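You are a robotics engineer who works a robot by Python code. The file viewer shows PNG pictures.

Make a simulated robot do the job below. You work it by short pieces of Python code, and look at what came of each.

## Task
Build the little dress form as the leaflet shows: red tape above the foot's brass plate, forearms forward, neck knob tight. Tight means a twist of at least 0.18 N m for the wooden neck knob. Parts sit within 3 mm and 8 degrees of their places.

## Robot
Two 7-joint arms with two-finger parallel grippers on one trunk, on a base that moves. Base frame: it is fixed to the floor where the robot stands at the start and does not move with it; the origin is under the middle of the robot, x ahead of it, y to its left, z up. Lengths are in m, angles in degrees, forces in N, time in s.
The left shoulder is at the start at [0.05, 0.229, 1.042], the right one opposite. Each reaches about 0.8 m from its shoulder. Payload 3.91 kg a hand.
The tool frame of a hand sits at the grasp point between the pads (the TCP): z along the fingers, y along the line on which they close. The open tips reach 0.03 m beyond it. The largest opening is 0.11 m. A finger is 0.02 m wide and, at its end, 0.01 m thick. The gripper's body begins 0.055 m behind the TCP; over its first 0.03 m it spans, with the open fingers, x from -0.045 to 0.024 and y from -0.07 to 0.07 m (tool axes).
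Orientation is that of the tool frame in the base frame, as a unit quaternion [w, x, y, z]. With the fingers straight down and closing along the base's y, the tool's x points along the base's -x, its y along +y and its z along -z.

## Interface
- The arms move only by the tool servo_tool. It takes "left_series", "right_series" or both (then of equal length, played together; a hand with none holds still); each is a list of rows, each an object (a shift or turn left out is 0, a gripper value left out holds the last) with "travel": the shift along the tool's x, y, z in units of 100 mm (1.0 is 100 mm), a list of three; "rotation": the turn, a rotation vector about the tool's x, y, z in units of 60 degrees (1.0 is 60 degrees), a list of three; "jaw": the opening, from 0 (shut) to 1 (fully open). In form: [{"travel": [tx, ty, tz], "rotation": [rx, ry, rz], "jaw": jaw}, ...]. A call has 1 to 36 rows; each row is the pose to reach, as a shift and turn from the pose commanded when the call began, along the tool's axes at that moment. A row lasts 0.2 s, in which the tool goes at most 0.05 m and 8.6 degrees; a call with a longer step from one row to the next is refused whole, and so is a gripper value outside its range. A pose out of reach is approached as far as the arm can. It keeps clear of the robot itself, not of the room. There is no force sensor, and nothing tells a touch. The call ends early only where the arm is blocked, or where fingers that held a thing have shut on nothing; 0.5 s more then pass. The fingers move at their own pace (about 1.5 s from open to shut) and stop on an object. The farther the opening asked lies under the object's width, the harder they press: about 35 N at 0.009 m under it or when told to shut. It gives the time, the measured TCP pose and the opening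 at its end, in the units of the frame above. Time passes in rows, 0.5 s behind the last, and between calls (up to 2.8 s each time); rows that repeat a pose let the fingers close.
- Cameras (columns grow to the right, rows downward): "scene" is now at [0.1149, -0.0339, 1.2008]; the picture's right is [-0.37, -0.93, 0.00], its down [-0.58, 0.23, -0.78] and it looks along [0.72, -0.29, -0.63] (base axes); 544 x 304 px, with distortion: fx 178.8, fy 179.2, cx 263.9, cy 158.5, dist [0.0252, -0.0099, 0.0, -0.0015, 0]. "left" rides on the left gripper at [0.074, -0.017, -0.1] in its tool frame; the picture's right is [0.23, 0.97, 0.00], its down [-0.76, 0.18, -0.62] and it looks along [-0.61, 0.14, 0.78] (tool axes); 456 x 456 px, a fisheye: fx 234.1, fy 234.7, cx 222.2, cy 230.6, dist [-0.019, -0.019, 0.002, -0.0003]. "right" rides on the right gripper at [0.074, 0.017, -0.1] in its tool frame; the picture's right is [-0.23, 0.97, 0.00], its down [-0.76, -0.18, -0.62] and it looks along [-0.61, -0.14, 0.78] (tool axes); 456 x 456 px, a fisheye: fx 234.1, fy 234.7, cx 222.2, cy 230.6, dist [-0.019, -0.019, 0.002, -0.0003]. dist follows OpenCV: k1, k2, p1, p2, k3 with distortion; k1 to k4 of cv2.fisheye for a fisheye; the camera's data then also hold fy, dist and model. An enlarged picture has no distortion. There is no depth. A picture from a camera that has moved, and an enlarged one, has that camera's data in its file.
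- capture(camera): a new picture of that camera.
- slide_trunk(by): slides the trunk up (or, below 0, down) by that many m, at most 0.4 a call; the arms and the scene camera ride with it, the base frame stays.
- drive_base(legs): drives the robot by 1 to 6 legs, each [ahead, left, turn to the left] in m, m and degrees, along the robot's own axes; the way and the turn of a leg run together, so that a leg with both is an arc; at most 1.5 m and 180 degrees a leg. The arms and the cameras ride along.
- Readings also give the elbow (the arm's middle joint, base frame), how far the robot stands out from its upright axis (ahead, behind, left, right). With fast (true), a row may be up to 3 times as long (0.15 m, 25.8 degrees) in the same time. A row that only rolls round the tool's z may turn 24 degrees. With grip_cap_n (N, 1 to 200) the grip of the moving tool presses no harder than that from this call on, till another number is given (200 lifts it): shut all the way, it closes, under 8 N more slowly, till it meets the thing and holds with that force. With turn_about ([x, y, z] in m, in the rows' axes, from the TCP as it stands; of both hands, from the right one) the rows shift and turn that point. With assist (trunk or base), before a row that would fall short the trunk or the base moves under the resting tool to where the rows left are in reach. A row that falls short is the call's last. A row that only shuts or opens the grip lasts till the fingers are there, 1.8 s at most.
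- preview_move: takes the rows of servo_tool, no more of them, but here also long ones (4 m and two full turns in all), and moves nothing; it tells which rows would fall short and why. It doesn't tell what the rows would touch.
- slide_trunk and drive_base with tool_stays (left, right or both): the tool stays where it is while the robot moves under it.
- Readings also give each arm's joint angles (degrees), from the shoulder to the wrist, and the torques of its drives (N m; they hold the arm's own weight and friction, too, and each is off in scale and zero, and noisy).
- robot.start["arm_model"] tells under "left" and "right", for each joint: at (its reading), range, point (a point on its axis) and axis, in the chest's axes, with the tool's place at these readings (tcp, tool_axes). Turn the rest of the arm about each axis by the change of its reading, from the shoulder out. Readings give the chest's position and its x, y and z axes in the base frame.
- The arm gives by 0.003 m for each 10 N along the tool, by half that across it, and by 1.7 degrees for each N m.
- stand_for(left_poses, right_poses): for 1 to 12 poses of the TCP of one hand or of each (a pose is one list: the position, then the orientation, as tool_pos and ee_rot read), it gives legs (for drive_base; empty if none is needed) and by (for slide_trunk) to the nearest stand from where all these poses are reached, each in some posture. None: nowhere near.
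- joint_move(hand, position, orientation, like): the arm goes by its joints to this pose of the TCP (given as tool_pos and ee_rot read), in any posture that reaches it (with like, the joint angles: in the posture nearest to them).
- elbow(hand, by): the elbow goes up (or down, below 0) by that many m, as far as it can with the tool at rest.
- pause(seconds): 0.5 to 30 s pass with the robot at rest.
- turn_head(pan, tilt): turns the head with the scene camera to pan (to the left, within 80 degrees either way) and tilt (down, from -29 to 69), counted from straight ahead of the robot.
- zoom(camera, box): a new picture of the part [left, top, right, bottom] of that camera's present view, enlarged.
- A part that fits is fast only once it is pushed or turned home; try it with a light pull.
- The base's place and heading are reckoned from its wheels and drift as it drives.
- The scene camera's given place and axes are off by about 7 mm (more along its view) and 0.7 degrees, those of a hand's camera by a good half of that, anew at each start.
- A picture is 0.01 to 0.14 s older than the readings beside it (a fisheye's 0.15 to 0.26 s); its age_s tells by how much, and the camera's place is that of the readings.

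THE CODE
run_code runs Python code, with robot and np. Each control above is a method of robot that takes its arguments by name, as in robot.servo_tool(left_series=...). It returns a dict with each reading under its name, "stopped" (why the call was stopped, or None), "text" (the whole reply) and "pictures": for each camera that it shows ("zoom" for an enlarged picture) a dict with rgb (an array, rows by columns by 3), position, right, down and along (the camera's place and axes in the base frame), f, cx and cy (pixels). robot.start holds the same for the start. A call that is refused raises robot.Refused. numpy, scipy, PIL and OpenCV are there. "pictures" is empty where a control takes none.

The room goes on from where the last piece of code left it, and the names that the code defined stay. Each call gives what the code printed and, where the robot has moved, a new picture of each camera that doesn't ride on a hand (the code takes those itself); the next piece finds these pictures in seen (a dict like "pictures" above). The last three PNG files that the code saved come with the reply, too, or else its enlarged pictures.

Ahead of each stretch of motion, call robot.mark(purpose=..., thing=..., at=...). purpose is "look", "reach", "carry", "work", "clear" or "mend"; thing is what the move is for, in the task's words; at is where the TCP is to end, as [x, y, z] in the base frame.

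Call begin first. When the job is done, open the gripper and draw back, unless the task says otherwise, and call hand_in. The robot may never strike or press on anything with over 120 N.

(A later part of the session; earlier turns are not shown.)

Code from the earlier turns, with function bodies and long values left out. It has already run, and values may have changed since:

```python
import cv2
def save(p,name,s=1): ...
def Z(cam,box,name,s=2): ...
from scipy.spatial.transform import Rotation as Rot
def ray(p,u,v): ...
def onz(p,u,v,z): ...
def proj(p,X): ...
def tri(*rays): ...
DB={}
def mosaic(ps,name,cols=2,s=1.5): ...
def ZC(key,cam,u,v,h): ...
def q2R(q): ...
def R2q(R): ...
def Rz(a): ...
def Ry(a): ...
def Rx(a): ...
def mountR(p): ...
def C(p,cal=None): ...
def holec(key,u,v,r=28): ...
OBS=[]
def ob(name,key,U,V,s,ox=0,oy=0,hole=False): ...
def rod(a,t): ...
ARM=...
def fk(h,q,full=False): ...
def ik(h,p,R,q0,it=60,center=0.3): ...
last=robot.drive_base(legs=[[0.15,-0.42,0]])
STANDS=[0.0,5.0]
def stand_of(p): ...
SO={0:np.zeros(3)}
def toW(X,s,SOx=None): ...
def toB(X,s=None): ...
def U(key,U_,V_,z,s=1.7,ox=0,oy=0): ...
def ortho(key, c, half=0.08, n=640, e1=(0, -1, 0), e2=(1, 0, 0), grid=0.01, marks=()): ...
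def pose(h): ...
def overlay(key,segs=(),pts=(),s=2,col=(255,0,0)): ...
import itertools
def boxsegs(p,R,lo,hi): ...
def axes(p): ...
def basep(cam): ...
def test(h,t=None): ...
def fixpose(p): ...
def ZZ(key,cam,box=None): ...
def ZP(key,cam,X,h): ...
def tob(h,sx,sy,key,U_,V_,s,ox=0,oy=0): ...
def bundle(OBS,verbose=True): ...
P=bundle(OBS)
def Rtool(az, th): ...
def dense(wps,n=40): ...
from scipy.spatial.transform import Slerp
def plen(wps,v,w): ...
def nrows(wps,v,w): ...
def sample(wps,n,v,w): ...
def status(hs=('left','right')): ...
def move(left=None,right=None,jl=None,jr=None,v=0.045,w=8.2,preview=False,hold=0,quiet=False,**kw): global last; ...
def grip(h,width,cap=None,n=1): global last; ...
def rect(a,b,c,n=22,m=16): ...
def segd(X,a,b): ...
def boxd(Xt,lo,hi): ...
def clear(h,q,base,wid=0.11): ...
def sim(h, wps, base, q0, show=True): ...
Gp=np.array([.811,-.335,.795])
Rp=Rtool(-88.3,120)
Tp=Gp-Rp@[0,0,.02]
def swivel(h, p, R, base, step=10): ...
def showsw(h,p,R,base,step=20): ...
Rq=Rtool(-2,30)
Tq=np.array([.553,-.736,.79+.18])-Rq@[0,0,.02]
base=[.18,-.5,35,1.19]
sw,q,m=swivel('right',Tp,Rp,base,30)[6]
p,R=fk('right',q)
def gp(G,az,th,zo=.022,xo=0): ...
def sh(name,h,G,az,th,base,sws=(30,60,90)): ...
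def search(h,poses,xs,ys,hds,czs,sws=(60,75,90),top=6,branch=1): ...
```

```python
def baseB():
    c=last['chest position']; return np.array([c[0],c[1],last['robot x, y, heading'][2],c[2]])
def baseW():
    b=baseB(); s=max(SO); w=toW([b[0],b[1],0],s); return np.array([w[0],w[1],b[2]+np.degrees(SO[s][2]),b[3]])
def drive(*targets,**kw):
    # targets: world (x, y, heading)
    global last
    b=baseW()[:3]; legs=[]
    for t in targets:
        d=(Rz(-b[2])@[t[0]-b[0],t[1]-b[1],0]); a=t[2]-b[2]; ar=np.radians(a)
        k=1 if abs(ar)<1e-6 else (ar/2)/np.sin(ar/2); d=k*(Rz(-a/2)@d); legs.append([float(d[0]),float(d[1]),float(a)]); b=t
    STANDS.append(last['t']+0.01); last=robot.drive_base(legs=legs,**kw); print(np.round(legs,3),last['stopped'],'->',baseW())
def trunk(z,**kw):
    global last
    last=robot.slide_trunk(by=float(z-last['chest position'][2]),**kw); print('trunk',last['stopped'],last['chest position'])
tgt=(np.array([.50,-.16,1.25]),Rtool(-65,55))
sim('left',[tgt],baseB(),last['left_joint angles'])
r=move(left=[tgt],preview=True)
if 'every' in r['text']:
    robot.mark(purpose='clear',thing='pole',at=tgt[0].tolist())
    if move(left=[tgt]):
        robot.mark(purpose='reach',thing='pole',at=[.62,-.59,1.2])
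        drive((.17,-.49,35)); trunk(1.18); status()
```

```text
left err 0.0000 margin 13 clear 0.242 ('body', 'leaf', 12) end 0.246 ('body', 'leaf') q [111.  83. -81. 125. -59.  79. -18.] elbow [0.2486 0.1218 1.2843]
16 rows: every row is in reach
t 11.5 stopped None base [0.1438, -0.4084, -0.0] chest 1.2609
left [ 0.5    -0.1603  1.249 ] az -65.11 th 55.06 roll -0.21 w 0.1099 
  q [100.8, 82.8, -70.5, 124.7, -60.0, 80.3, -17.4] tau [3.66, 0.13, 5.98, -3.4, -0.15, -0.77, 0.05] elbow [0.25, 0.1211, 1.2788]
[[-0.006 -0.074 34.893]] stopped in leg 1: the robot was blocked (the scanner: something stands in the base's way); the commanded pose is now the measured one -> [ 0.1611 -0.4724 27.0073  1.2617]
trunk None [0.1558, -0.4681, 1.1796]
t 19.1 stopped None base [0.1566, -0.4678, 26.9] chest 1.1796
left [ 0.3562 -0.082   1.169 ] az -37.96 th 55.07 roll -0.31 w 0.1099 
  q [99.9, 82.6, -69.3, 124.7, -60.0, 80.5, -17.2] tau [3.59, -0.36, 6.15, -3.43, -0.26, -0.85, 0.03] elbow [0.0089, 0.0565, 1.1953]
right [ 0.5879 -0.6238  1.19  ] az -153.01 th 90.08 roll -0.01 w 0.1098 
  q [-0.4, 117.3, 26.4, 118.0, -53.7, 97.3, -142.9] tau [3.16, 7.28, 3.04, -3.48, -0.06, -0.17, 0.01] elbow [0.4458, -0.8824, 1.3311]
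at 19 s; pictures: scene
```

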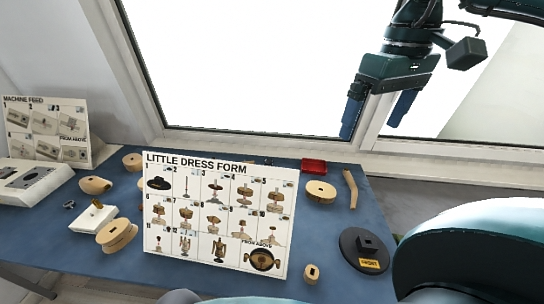

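```python
cnt=itertools.count()
def findhole(key,X,half=0.03,dark=0.72):
    n=300; o=ortho(key,X,half,n,grid=1)['rgb']; g=orthoraw(key,X,half,n).astype(float).mean(2)
    bg=np.percentile(g,70); m=(g<bg*dark).astype(np.uint8); k,lab,st,cen=cv2.connectedComponentsWithStats(m); px=2*half/n; best=None
    for i in range(1,k):
        a=st[i,4]*px*px*1e6
        if 120<a<240 and max(st[i,2],st[i,3])*px<0.023:
            d=np.hypot(*(cen[i]-n/2))
            if best is None or d<best[0]: best=(d,i)
    if best is None: return None
    i=best[1]; yy,xx=np.nonzero(lab==i); pts=np.c_[-(yy+.5-n/2),-(xx+.5-n/2)]*px; c=pts.mean(0); w,V=np.linalg.eigh(np.cov(pts.T))
    return np.array(X)+[c[0],c[1],0],np.degrees(np.arctan2(V[1,1],V[0,1]))%180,np.sqrt(12*w)*1000
def orthoraw(key,c,half,n,e1=(0,-1,0),e2=(1,0,0)):
    p=C(key); g=(np.arange(n)+.5-n/2)/n*2*half
    X=np.array(c)+g[None,:,None]*np.array(e1,float)-g[:,None,None]*np.array(e2,float)
    uv=proj(p,X.reshape(-1,3)).reshape(n,n,2).astype(np.float32)
    return cv2.remap(p['rgb'],uv[...,0],uv[...,1],cv2.INTER_CUBIC)
def seehole(name,cam,add=True,h=None,half=0.03):
    k='%s_%s_%d'%(cam[0],name,next(cnt)); X=toB(P[name]); ZP(k,cam,X,h or (20 if cam=='scene' else 38)); f=findhole(k,X,half)
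    if f is None: print(k,'not found'); return k,None
    print(k,f[0],'d',(f[0]-X)[:2],'az %.1f'%f[1],f[2].round(1))
    if add: u,v=proj(C(k),f[0])[0]; OBS.append((name,k,u,v))
    return k,f
ks=[seehole(n,'scene')[0] for n in('hip','neck','waist','shoulder','uhip')]+[seehole(n,'right')[0] for n in('hip','neck')]+[seehole('waist','left')[0]]
P=bundle(OBS); print(baseW())
mosaic([ZZ('l3','left'),ZZ('r3','right')],'b.png',s=1.8)
Tp,Rp=gp(Gp,-88.3,125,.02)
showsw('right',Tp,Rp,baseW(),30); pre=(Tp+[-.02,-.06,.24],Rp); print(); showsw('right',*pre,baseW(),15)
```

```text
s_hip_0 [ 0.7474 -0.6266  0.8148] d [0.0009 0.0039] az 76.6 [11.1 16.9]
s_neck_1 [ 0.4621 -0.5622  0.8059] d [0.0012 0.0024] az 161.3 [10.9 16.9]
s_waist_2 [0.5149 0.0252 0.8283] d [-0.001   0.0022] az 159.6 [11. 17.]
s_shoulder_3 [0.7028 0.2632 0.8286] d [-0.002   0.0024] az 79.0 [11.  16.8]
s_uhip_4 [0.8496 0.2033 0.8161] d [-0.0019  0.0037] az 55.1 [11.  17.2]
r_hip_5 [ 0.7464 -0.6275  0.8148] d [-0.0001  0.003 ] az 75.7 [10.9 16.9]
r_neck_6 [ 0.4611 -0.5625  0.8059] d [0.0001 0.0021] az 159.9 [10.3 16. ]
l_waist_7 not found
scene [-0.0048 -0.0004 -0.0027 -0.004   0.0022 -0.006 ] [0.0008 0.0006 0.0009 0.001  0.0011 0.0012]
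left [-0.0025  0.0013  0.003  -0.0077 -0.0018  0.0022] [0.0003 0.0003 0.0011 0.001  0.0014 0.0014]
right [-0.004   0.0035  0.0101 -0.0075  0.0006 -0.0021] [0.0003 0.0003 0.0011 0.001  0.0013 0.0013]
rms 0.6992226583385304 [(('F2', 's0_foot'), 3.6), (('neck', 'r2_b'), 2.9)] tip [-0.0002  0.0003 -0.0012]
stand 2 [ 0.0061 -0.0069 -0.0018] noise 1.1567109226536176
[ 0.1611 -0.4752 26.7975  1.1796]
   -60 [ 59. -13.  61.  42. -19. -81. -94.] m 10 clear -0.046 ('fore', 'leaf')
   -60 [ 59. -13.  61.  42. 161.  81.  86.] m 3 clear -0.046 ('fore', 'leaf')
   -30 [ 51.  -6.  32.  42.   7. -82. -84.] m 17 clear -0.047 ('fore', 'leaf')
   0 [ 48.   4.   3.  42.  33. -79. -73.] m 27 clear -0.011 ('fore', 'leaf')
   0 [  48.    4.    3.   42. -147.   79.  107.] m 17 clear -0.011 ('fore', 'leaf')
   30 [ 50.  14. -25.  42.  59. -71. -66.] m 37 clear 0.022 ('fore', 'leaf')
   30 [  50.   14.  -25.   42. -121.   71.  114.] m 37 clear 0.022 ('fore', 'leaf')
   60 [ 57.  22. -55.  42.  86. -61. -62.] m 40 clear 0.039 ('fore', 'leaf')
   60 [ 57.  22. -55.  42. -94.  61. 118.] m 40 clear 0.039 ('fore', 'leaf')
   90 [ 68.  25. -88.  42. 115. -50. -65.] m 40 clear 0.044 ('fore', 'leaf')
   90 [ 68.  25. -88.  42. -65.  50. 115.] m 40 clear 0.044 ('fore', 'leaf')
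   120 [  79.   23. -121.   42.  151.  -42.  -75.] m 13 clear 0.044 ('fore', 'leaf')
   120 [  79.   23. -121.   42.  -29.   42.  105.] m 26 clear 0.044 ('fore', 'leaf')

   15 [  56.   18.   -6.   76.   53. -109.  -46.] m 6 clear 0.042 ('fore', 'leaf')
   15 [  56.   18.   -6.   76. -127.  109.  134.] m 6 clear 0.042 ('fore', 'leaf')
   30 [  58.   27.  -19.   76.   66. -101.  -41.] m 14 clear 0.076 ('fore', 'leaf')
   30 [  58.   27.  -19.   76. -114.  101.  139.] m 14 clear 0.076 ('fore', 'leaf')
   45 [ 62.  35. -33.  76.  78. -92. -39.] m 23 clear 0.106 ('fore', 'leaf')
   45 [  62.   35.  -33.   76. -102.   92.  141.] m 23 clear 0.106 ('fore', 'leaf')
   60 [ 70.  41. -50.  76.  89. -83. -38.] m 32 clear 0.124 ('body', 'leaf')
   60 [ 70.  41. -50.  76. -91.  83. 142.] m 30 clear 0.124 ('body', 'leaf')
   75 [ 81.  46. -69.  76. 101. -74. -38.] m 41 clear 0.124 ('body', 'leaf')
   75 [ 81.  46. -69.  76. -79.  74. 142.] m 30 clear 0.124 ('body', 'leaf')
   90 [ 94.  48. -91.  76. 114. -65. -41.] m 50 clear 0.124 ('body', 'leaf')
   90 [ 94.  48. -91.  76. -66.  65. 139.] m 33 clear 0.124 ('body', 'leaf')
   105 [ 107.   46. -112.   76.  129.  -57.  -47.] m 35 clear 0.124 ('body', 'leaf')
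   105 [ 107.   46. -112.   76.  -51.   57.  133.] m 35 clear 0.124 ('body', 'leaf')
   120 [ 117.   41. -132.   76.  146.  -51.  -56.] m 15 clear 0.124 ('body', 'leaf')
   120 [ 117.   41. -132.   76.  -34.   51.  124.] m 15 clear 0.124 ('body', 'leaf')
at 19 s; pictures: b.png
```

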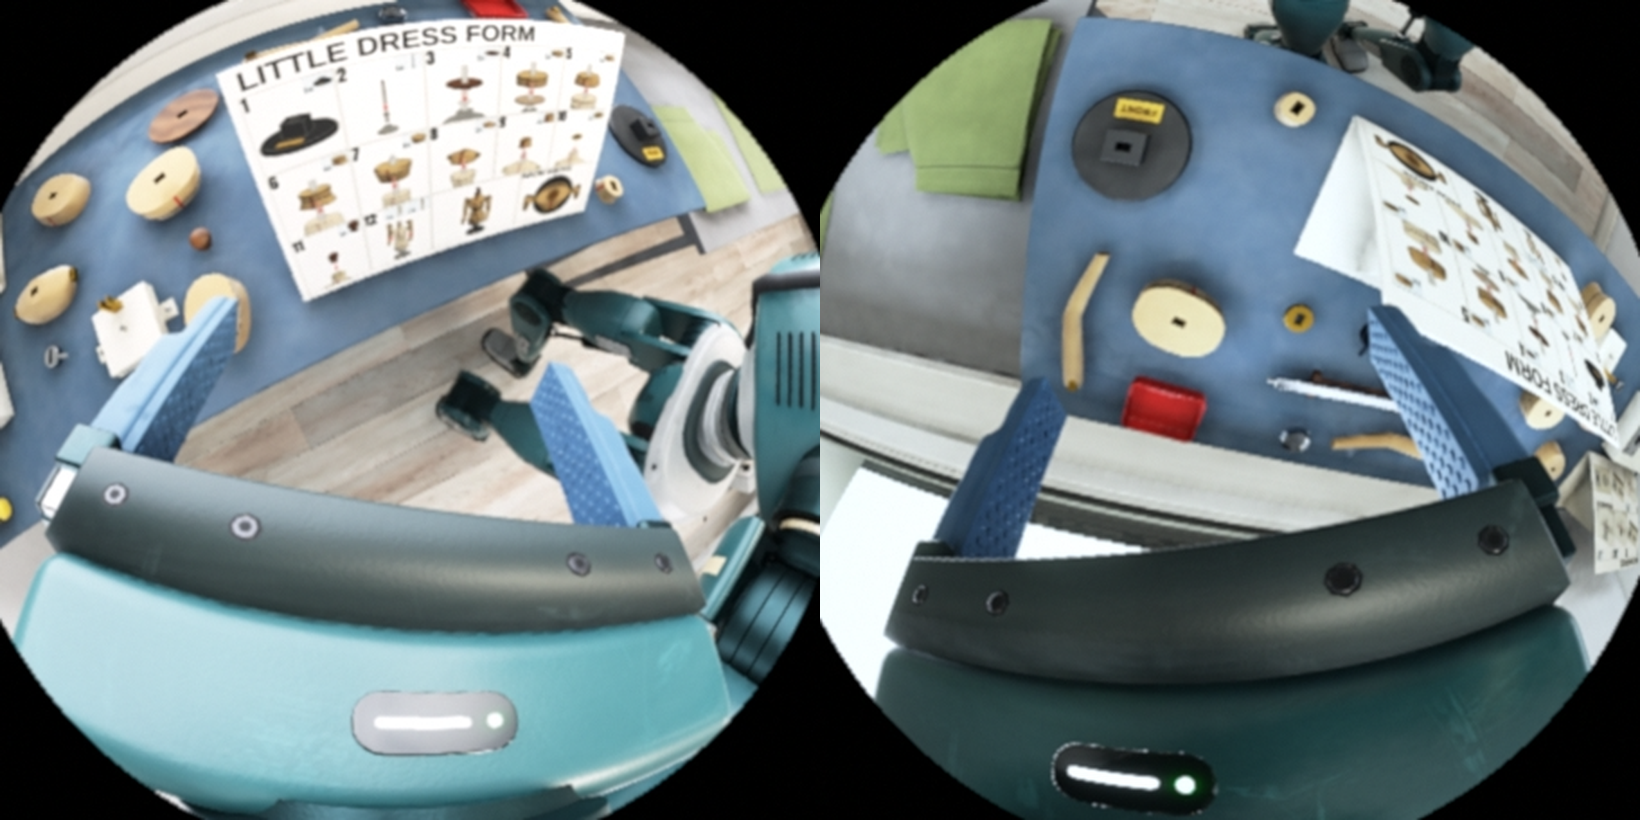

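```python
for n in('plate','bust','uhip','shoulder'): seehole(n,'left')
seehole('cap','right'); ZP('r3_foot','right',toB(P['socket']),38); ZP('r3_pole','right',toB([.815,-.44,.8]),38); ZP('r3_armB','right',toB([.8,-.77,.8]),48)
def RB(R): return Rz(-np.degrees(SO[max(SO)][2]))@R
def WB(pr): return toB(pr[0]),RB(pr[1])
def jpath(h,q1):
    b=baseW(); q0=np.array(last[h+'_joint angles'])
    for t in np.linspace(0,1,9):
        q=q0+(np.array(q1)-q0)*t; p,R=fk(h,q); print('  ',Rz(b[2])@p+b[[0,1,3]],clear(h,q,b))
def jmove(h,pr,like):
    global last
    last=robot.joint_move(hand=h,position=[float(x) for x in pr[0]],orientation=[float(x) for x in R2q(pr[1])],like=[float(x) for x in like]); status([h])
pre=(Tp+[-.02,-.08,.26],Rtool(-88.3,115))
q=[q for sw,q,m in swivel('right',*pre,baseW(),15) if sw==75 and q[5]>0][0]; print(q); jpath('right',q)
```

```text
l_plate_8 [ 0.8455 -0.0313  0.7941] d [-0.003  0.   ] az 96.8 [10.8 16.8]
l_bust_9 [0.7209 0.0246 0.8285] d [-0.0026  0.0002] az 102.3 [10.7 16.5]
l_uhip_10 [0.8471 0.203  0.8161] d [-0.0024 -0.0002] az 55.9 [10.7 16.9]
l_shoulder_11 [0.7017 0.2645 0.828 ] d [-0.0017  0.0003] az 79.0 [10.6 16.6]
r_cap_12 [ 0.7168 -0.4766  0.7897] d [-0.0004 -0.0005] az 173.6 [11.2 17.1]
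[ 85.8973  44.4009 -70.7844  73.9    -82.7901  84.5516 144.3506]
   [ 0.5934 -0.6321  1.1897] (np.float64(0.20238723274851736), 'body', 'leaf')
   [ 0.6299 -0.6624  1.1819] (np.float64(0.2231723674490328), 'body', 'leaf')
   [ 0.6637 -0.6797  1.1602] (np.float64(0.24415129922815107), 'body', 'leaf')
   [ 0.6958 -0.6765  1.13  ] (np.float64(0.21752049560607806), 'body', 'leaf')
   [ 0.7252 -0.6503  1.0992] (np.float64(0.19144478565770134), 'body', 'leaf')
   [ 0.7501 -0.604   1.0748] (np.float64(0.16819131972127793), 'body', 'leaf')
   [ 0.7687 -0.5452  1.0613] (np.float64(0.14778645711582786), 'body', 'leaf')
   [ 0.7814 -0.4832  1.0601] (np.float64(0.12298278925433628), 'body', 'leaf')
   [ 0.7914 -0.4265  1.0714] (np.float64(0.13603962786094986), 'body', 'leaf')
at 19 s; pictures: 125_zoom.png, 126_zoom.png, 127_zoom.png
```

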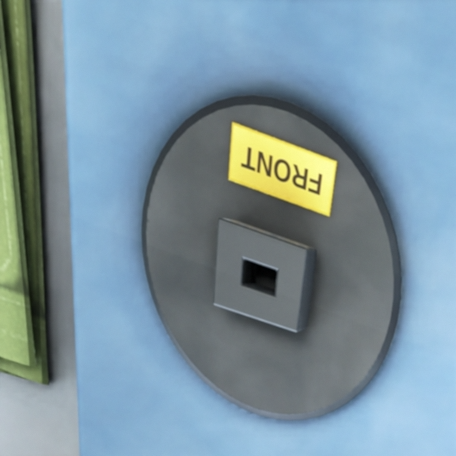

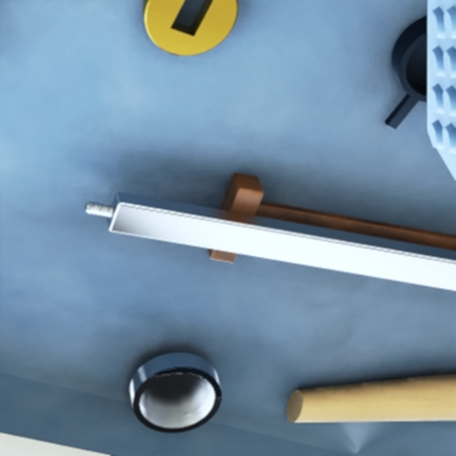

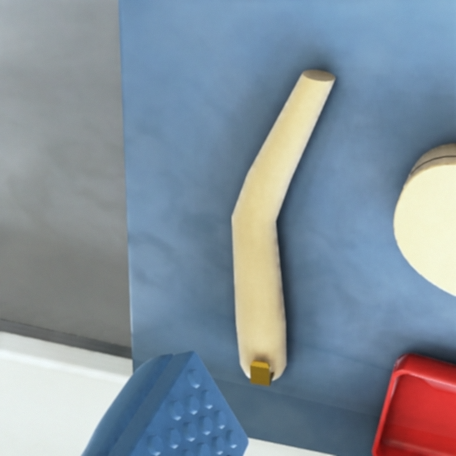

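```python
robot.mark(purpose='reach',thing='pole',at=toB(Tp).tolist())
jmove('right',WB(pre),q)
mosaic([ZZ('r4','right'),ZP('r4_a','right',toB([.815,-.46,.8]),40),ZP('r4_b','right',toB([.81,-.33,.8]),40),ZP('r4_c','right',toB([.83,-.2,.8]),40)],'a.png',2,1.7)
```

```text
t 25.2 stopped None base [0.1566, -0.4678, 26.9] chest 1.1792
right [ 0.7852 -0.4191  1.0714] az -88.18 th 115.12 roll -0.03 w 0.1098 
  q [85.3, 44.5, -69.8, 74.0, -83.2, 84.9, 144.2] tau [9.96, -0.23, 4.21, 0.38, 0.12, -0.35, 0.01] elbow [0.6041, -0.725, 1.1685]
at 25 s; pictures: scene, a.png
```

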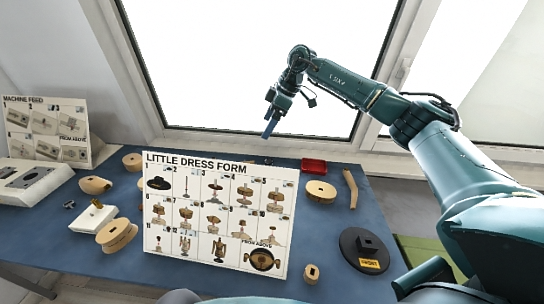

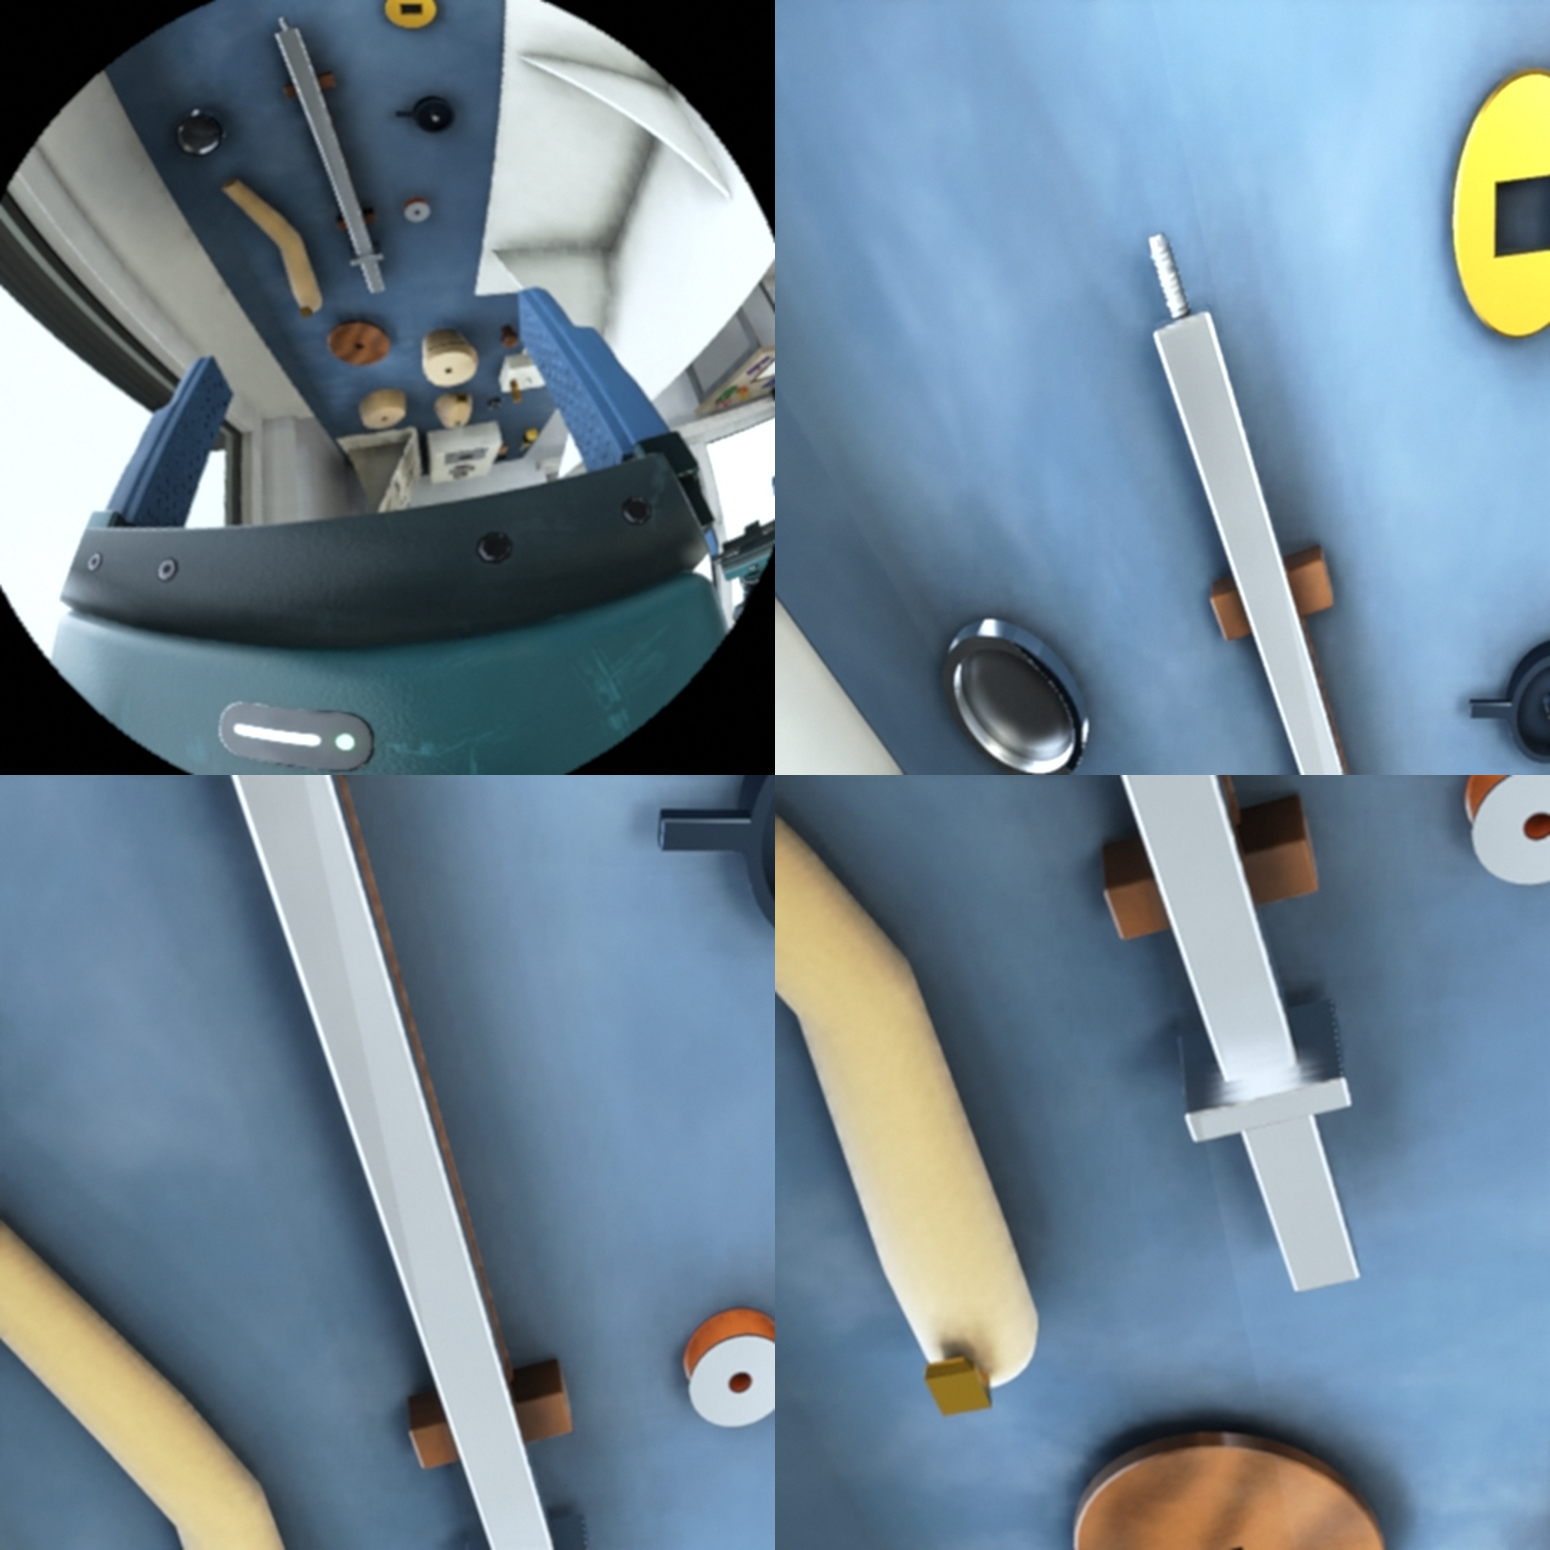

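```python
ob('pTa','r4_a',1153,333,1.7,775); ob('pTb','r4_a',1211,313,1.7,775); ob('pTa','r3_pole',109,231.5,1); ob('pTb','r3_pole',118,203,1); ob('pTa','l2_a',186,543,1.7); ob('pTb','l2_a',192,496,1.7)
ob('pBa','r4_c',1295,1292,1.7,775,775); ob('pBb','r4_c',1360,1277,1.7,775,775); ob('pBa','r2_a',533,1161,1.7,0,775); ob('pBb','r2_a',540,1137,1.7,0,775)
ob('collar','r4_c',1268,1110,1.7,775,775); ob('hookA','r4_c',960,1393,1.7,775,775); ob('bob','r4_b',740,1382,1.7,0,775); ob('bob','l2_b',1232,239,1.7,775)
ks=[seehole(n,'right',h=25)[0] for n in('plate','bust','uhip','shoulder')]
P=bundle(OBS)
for n in('pTa','pTb','pBa','pBb','collar','bob','plate','hookA'): print(n,P[n],toB(P[n]))
mosaic([{'rgb':DB[k]['rgb'][::-1,::-1]} for k in ks],'a.png',2,1.7)
```

```text
r_plate_13 [ 0.8459 -0.0327  0.7941] d [-0.0026 -0.0013] az 97.6 [11.2 17.4]
r_bust_14 [0.7194 0.0264 0.8285] d [-0.0041  0.0019] az 101.5 [10.9 16.7]
r_uhip_15 [0.8474 0.2024 0.8161] d [-0.0021 -0.0007] az 57.7 [10.8 16.9]
r_shoulder_16 [0.7014 0.2645 0.828 ] d [-0.002   0.0003] az 80.2 [10.6 16.5]
scene [-0.0041 -0.0008 -0.0035 -0.0044  0.0031 -0.0058] [0.0007 0.0005 0.0007 0.0008 0.0008 0.0009]
left [-0.0026  0.0012  0.0042 -0.0079 -0.0005  0.0016] [0.0003 0.0002 0.0008 0.0007 0.0008 0.0011]
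right [-0.0042  0.0033  0.0115 -0.0074  0.0017 -0.0029] [0.0003 0.0002 0.0008 0.0008 0.0008 0.0011]
rms 0.7709065583891925 [(('F2', 's0_foot'), 3.5), (('neck', 'r2_b'), 3.3), (('hookA', 'r2_a'), 2.6), (('pBa', 'r2_a'), 2.6), (('hookA', 'r4_c'), 2.5)] tip [-0.0002  0.0002  0.0001]
stand 2 [ 0.0063 -0.006  -0.0018] noise 1.6775149568273704
pTa [ 0.823  -0.4871  0.8032] [ 0.8176 -0.4795  0.8032]
pTb [ 0.8068 -0.4876  0.804 ] [ 0.8014 -0.4801  0.804 ]
pBa [ 0.8122 -0.1598  0.8004] [ 0.8062 -0.1523  0.8004]
pBb [ 0.7961 -0.1627  0.8021] [ 0.7901 -0.1553  0.8021]
collar [ 0.8063 -0.2261  0.8088] [ 0.8005 -0.2187  0.8088]
bob [ 0.744  -0.2637  0.7897] [ 0.7382 -0.2564  0.7897]
plate [ 0.8531 -0.0397  0.793 ] [ 0.8469 -0.0321  0.793 ]
hookA [ 0.8934 -0.1679  0.8167] [ 0.8875 -0.1602  0.8167]
at 25 s; pictures: a.png
```

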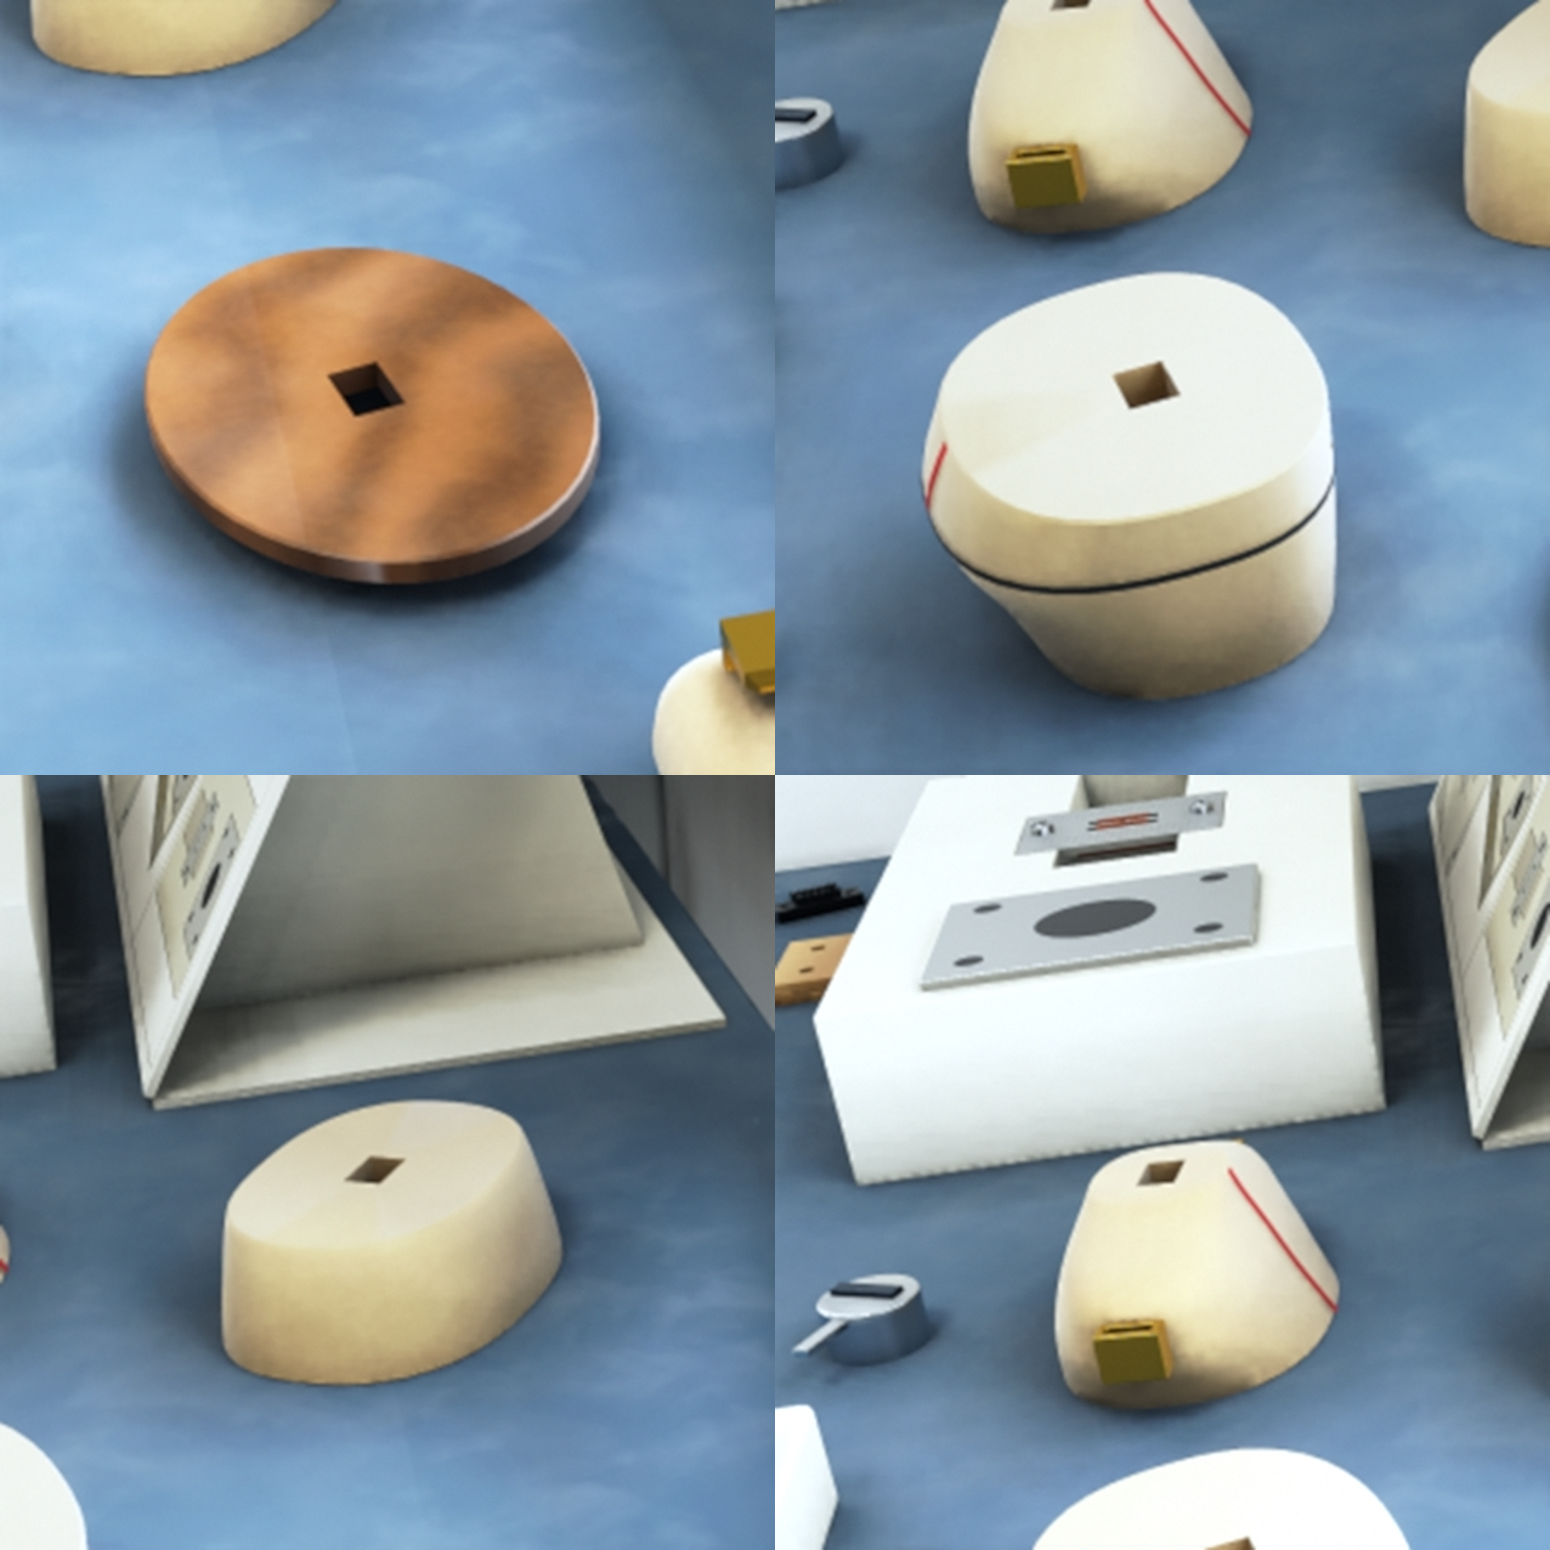

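```python
pT=toB((P['pTa']+P['pTb'])/2); pB=(U('r4_c',1295,1292,.803,1.7,775,775)+U('r4_c',1360,1277,.803,1.7,775,775))/2
d=(pT-pB); print(pT,pB,np.linalg.norm(d)); d/=np.linalg.norm(d); azp=np.degrees(np.arctan2(d[1],d[0])); print(azp)
G=pB+d*0.165; G[2]=0.798
Tp,Rp=gp(G,azp,125,.02)
robot.mark(purpose='reach',thing='pole',at=Tp.tolist())
move(right=[(Tp+[0,-.02,.07],Rp)],jr=0.05,v=0.04)
ZP('r5_a','right',G,45); ZP('r5_b','right',pB,38)
e2=d*[1,1,0]; e1=np.cross(e2,[0,0,1])
mosaic([ZZ('r5','right'),ortho('r5_a',G+[0,0,.005],.03,456,e1,e2,.005),ortho('r5_b',pB,.03,456,e1,e2,.005),DB['r5_b']],'a.png',2,1.7)
print(clear('right',last['right_joint angles'],baseW()))
```

```text
[ 0.8095 -0.4798  0.8036] [ 0.797  -0.1566  0.803 ] 0.32347903191469224
-87.7722888831918
t 27.0 stopped None base [0.1566, -0.4678, 26.9] chest 1.1792
right [ 0.8037 -0.3521  0.884 ] az -87.75 th 124.74 roll 0.29 w 0.0498 
  q [66.1, 32.4, -69.6, 56.1, -83.3, 61.1, 127.5] tau [11.0, 1.82, 3.47, 2.31, 0.23, -0.52, 0.02] elbow [0.5963, -0.6699, 1.0752]
(np.float64(0.06842224954267197), 'fore', 'leaf')
at 27 s; pictures: scene, a.png
```

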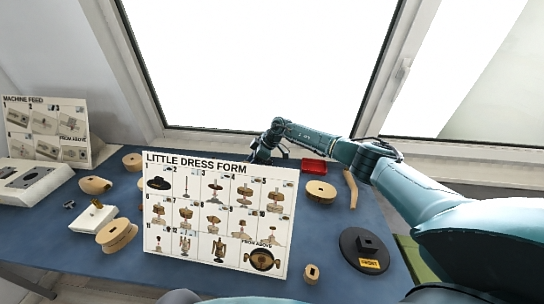

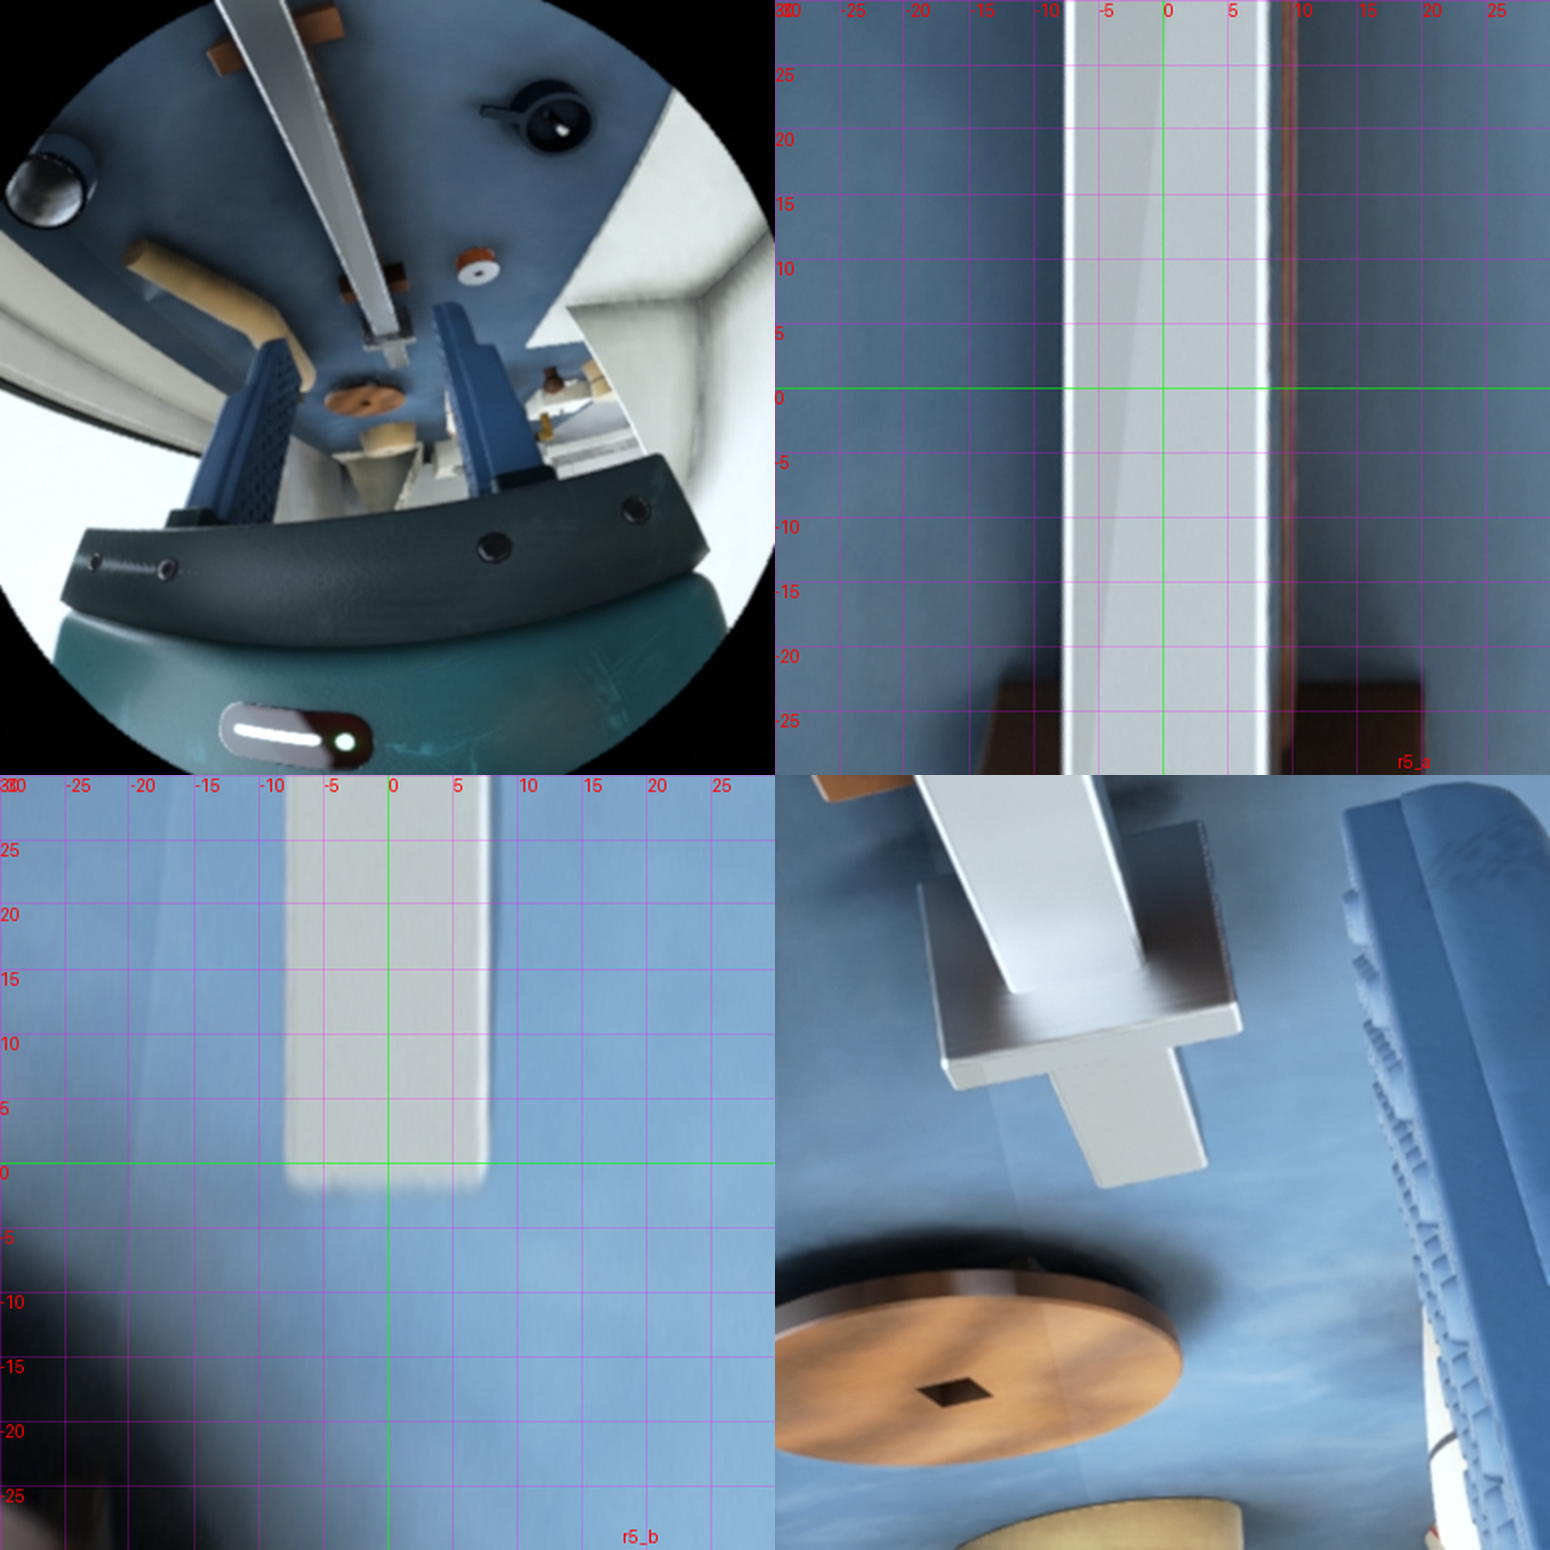

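```python
Tg=Tp+[0,0,.0025]
move(right=[(Tg,Rp)],jr=0.036,v=0.025)
ZP('r6_a','right',G,60); ZZ('r6','right')
grip('right',0.0)
ZP('r7_a','right',G,60)
mosaic([DB['r6'],DB['r6_a'],ZZ('r7','right'),DB['r7_a']],'a.png',2,1.7)
print(clear('right',last['right_joint angles'],baseW()))
```

```text
t 28.3 stopped None base [0.1566, -0.4678, 26.9] chest 1.1791
right [ 0.8048 -0.3328  0.8168] az -87.63 th 124.87 roll -0.40 w 0.0357 
  q [62.0, 23.9, -69.4, 42.5, -82.5, 56.1, 118.3] tau [10.81, 1.45, 2.65, 2.34, 0.26, -0.47, -0.01] elbow [0.5841, -0.6283, 1.0494]
t 29.0 stopped None base [0.1566, -0.4678, 26.9] chest 1.1791
right [ 0.8047 -0.3328  0.8168] az -87.63 th 124.87 roll -0.41 w 0.0159 
  q [62.0, 24.0, -69.4, 42.6, -82.6, 56.1, 118.3] tau [11.13, 1.01, 2.9, 2.33, 0.34, -0.38, -0.06] elbow [0.5841, -0.6283, 1.0494]
(np.float64(0.03918461888136439), 'fore', 'leaf')
at 29 s; pictures: scene, a.png
```

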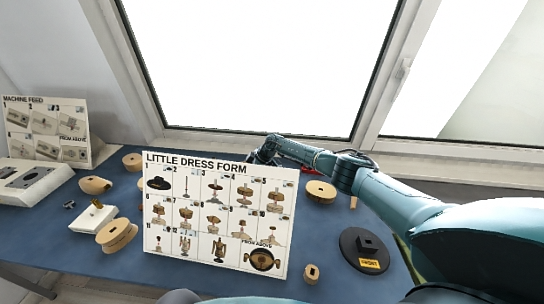

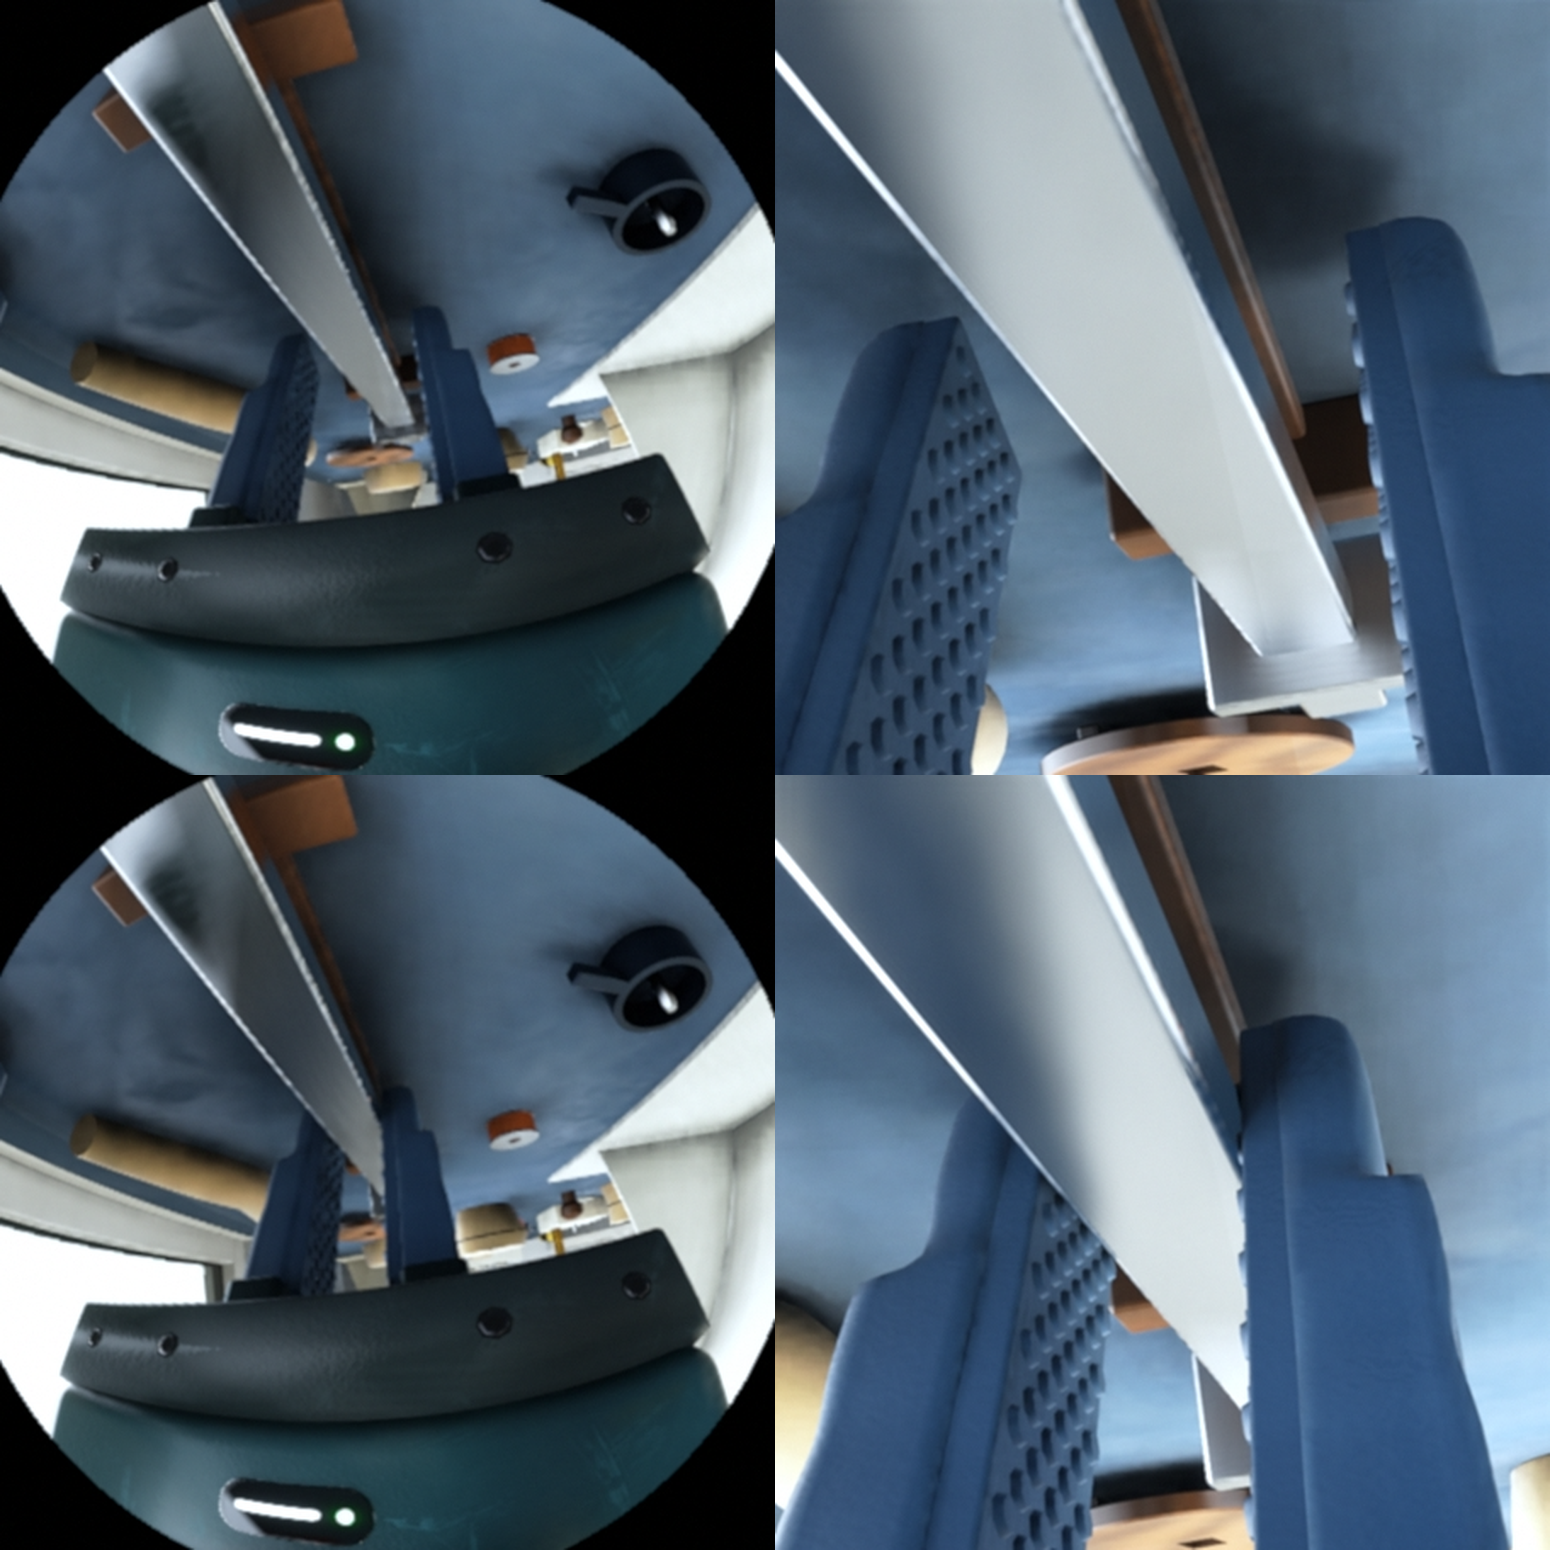

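```python
p,R=test('right'); 
POLE_T={'B':R.T@(pB+[0.001,0,-.005]-p),'d':R.T@(d*[1,1,0]/np.linalg.norm(d[:2]))}; print(POLE_T)
print(P['socket'])
for base in([0,-.5,0,1.18],[-.02,-.5,-10,1.18],[0,-.5,-10,1.12],[-.03,-.45,0,1.18]):
    print(base)
    for sw,q,m in swivel('right',*gp([.552,-.736,.96],-2,35,.018),base,15):
        if q[5]>0: print('  ',sw,q.round(0),'%.0f'%m)
b1=np.array([0,-.5,-8]); b0=baseW()
rel=Rz(-b1[2])@[.552-b1[0],-.736-b1[1],0]; Gu=Rz(b0[2])@rel+[b0[0],b0[1],1.07]; azu=-2+b0[2]-b1[2]; print(Gu,azu)
w1=(toW(Tg,2)+[0,-.02,.09],Rp); w2=gp(Gu,azu,35,.018)
wm=(toW(Tg,2)+[0.01,-.10,.22],Slerp([0,1],Rot.from_matrix([Rp,w2[1]]))(0.3).as_matrix())
sim('right',[w1,wm,w2],b0,last['right_joint angles'])
for p,R in sample([w1,wm,w2],10,.04,8): print(p+R@POLE_T['B'],p+R@(POLE_T['B']+POLE_T['d']*.336))
move(right=[WB(w1),WB(wm),WB(w2)],preview=True)
```

```text
{'B': array([-0.134 , -0.0004,  0.1162]), 'd': array([ 0.8204,  0.0024, -0.5717])}
[ 0.5519 -0.7356  0.8255]
[0, -0.5, 0, 1.18]
   75 [  51.   55.  -63.  118. -162.   68.   68.] 2
   90 [  73.   58.  -90.  118. -160.   64.   81.] 4
   105 [  95.   55. -117.  118. -159.   59.   95.] 5
   120 [ 112.   47. -137.  118. -160.   54.  110.] 4
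[-0.02, -0.5, -10, 1.18]
   60 [  50.   35.  -57.  105. -162.   67.   52.] 2
   75 [  63.   40.  -74.  105. -158.   63.   64.] 6
   90 [  78.   41.  -93.  105. -156.   58.   77.] 8
   105 [  93.   38. -112.  105. -154.   53.   90.] 10
   120 [ 105.   32. -129.  105. -154.   48.  104.] 10
   135 [ 114.   24. -143.  105. -156.   43.  120.] 4
[0, -0.5, -10, 1.12]
   45 [  44.   28.  -39.  112. -161.   81.   39.] 3
   60 [  54.   37.  -54.  112. -156.   76.   51.] 8
   75 [  68.   42.  -71.  112. -151.   70.   63.] 13
   90 [  85.   44.  -92.  112. -148.   64.   75.] 16
   105 [ 101.   42. -111.  112. -145.   57.   87.] 19
   120 [ 115.   36. -129.  112. -145.   50.  100.] 18
   135 [ 125.   27. -143.  112. -147.   42.  114.] 4
[-0.03, -0.45, 0, 1.18]
   45 [  25.   39.  -21.  111. -161.   68.   34.] 3
   60 [  33.   49.  -36.  111. -158.   64.   46.] 6
   75 [  48.   58.  -57.  111. -156.   59.   60.] 8
   90 [  71.   62.  -85.  111. -155.   54.   73.] 9
   105 [  95.   60. -116.  111. -156.   49.   88.] 8
   120 [ 113.   52. -139.  111. -159.   44.  104.] 5
[ 0.7493 -0.3532  1.07  ] 32.795264686789196
right err 0.0000 margin 25 clear 0.038 ('body', 'leaf', 20) end 0.038 ('body', 'leaf') q [  95.   47.  -94.  114. -139.   65.   74.] elbow [ 0.606  -0.7461  1.1976]
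[ 0.7893 -0.2048  0.906 ] [ 0.8359 -0.5369  0.9273]
[ 0.7704 -0.2443  0.9321] [ 0.8668 -0.5596  0.9969]
[ 0.7581 -0.2894  0.9559] [ 0.8916 -0.5758  1.07  ]
[ 0.7382 -0.301   0.942 ] [ 0.8938 -0.5485  1.1076]
[ 0.7248 -0.3115  0.9253] [ 0.8858 -0.5128  1.1408]
[ 0.7198 -0.3234  0.9115] [ 0.8688 -0.4746  1.1718]
[ 0.7224 -0.3349  0.9021] [ 0.8432 -0.4358  1.1989]
[ 0.7315 -0.3443  0.8984] [ 0.8099 -0.3983  1.2206]
[ 0.7455 -0.35    0.901 ] [ 0.7704 -0.3638  1.2358]
[ 0.7521 -0.3509  0.9039] [ 0.7532 -0.3512  1.2399]
20 rows: every row is in reach
at 29 s; pictures: scene
```

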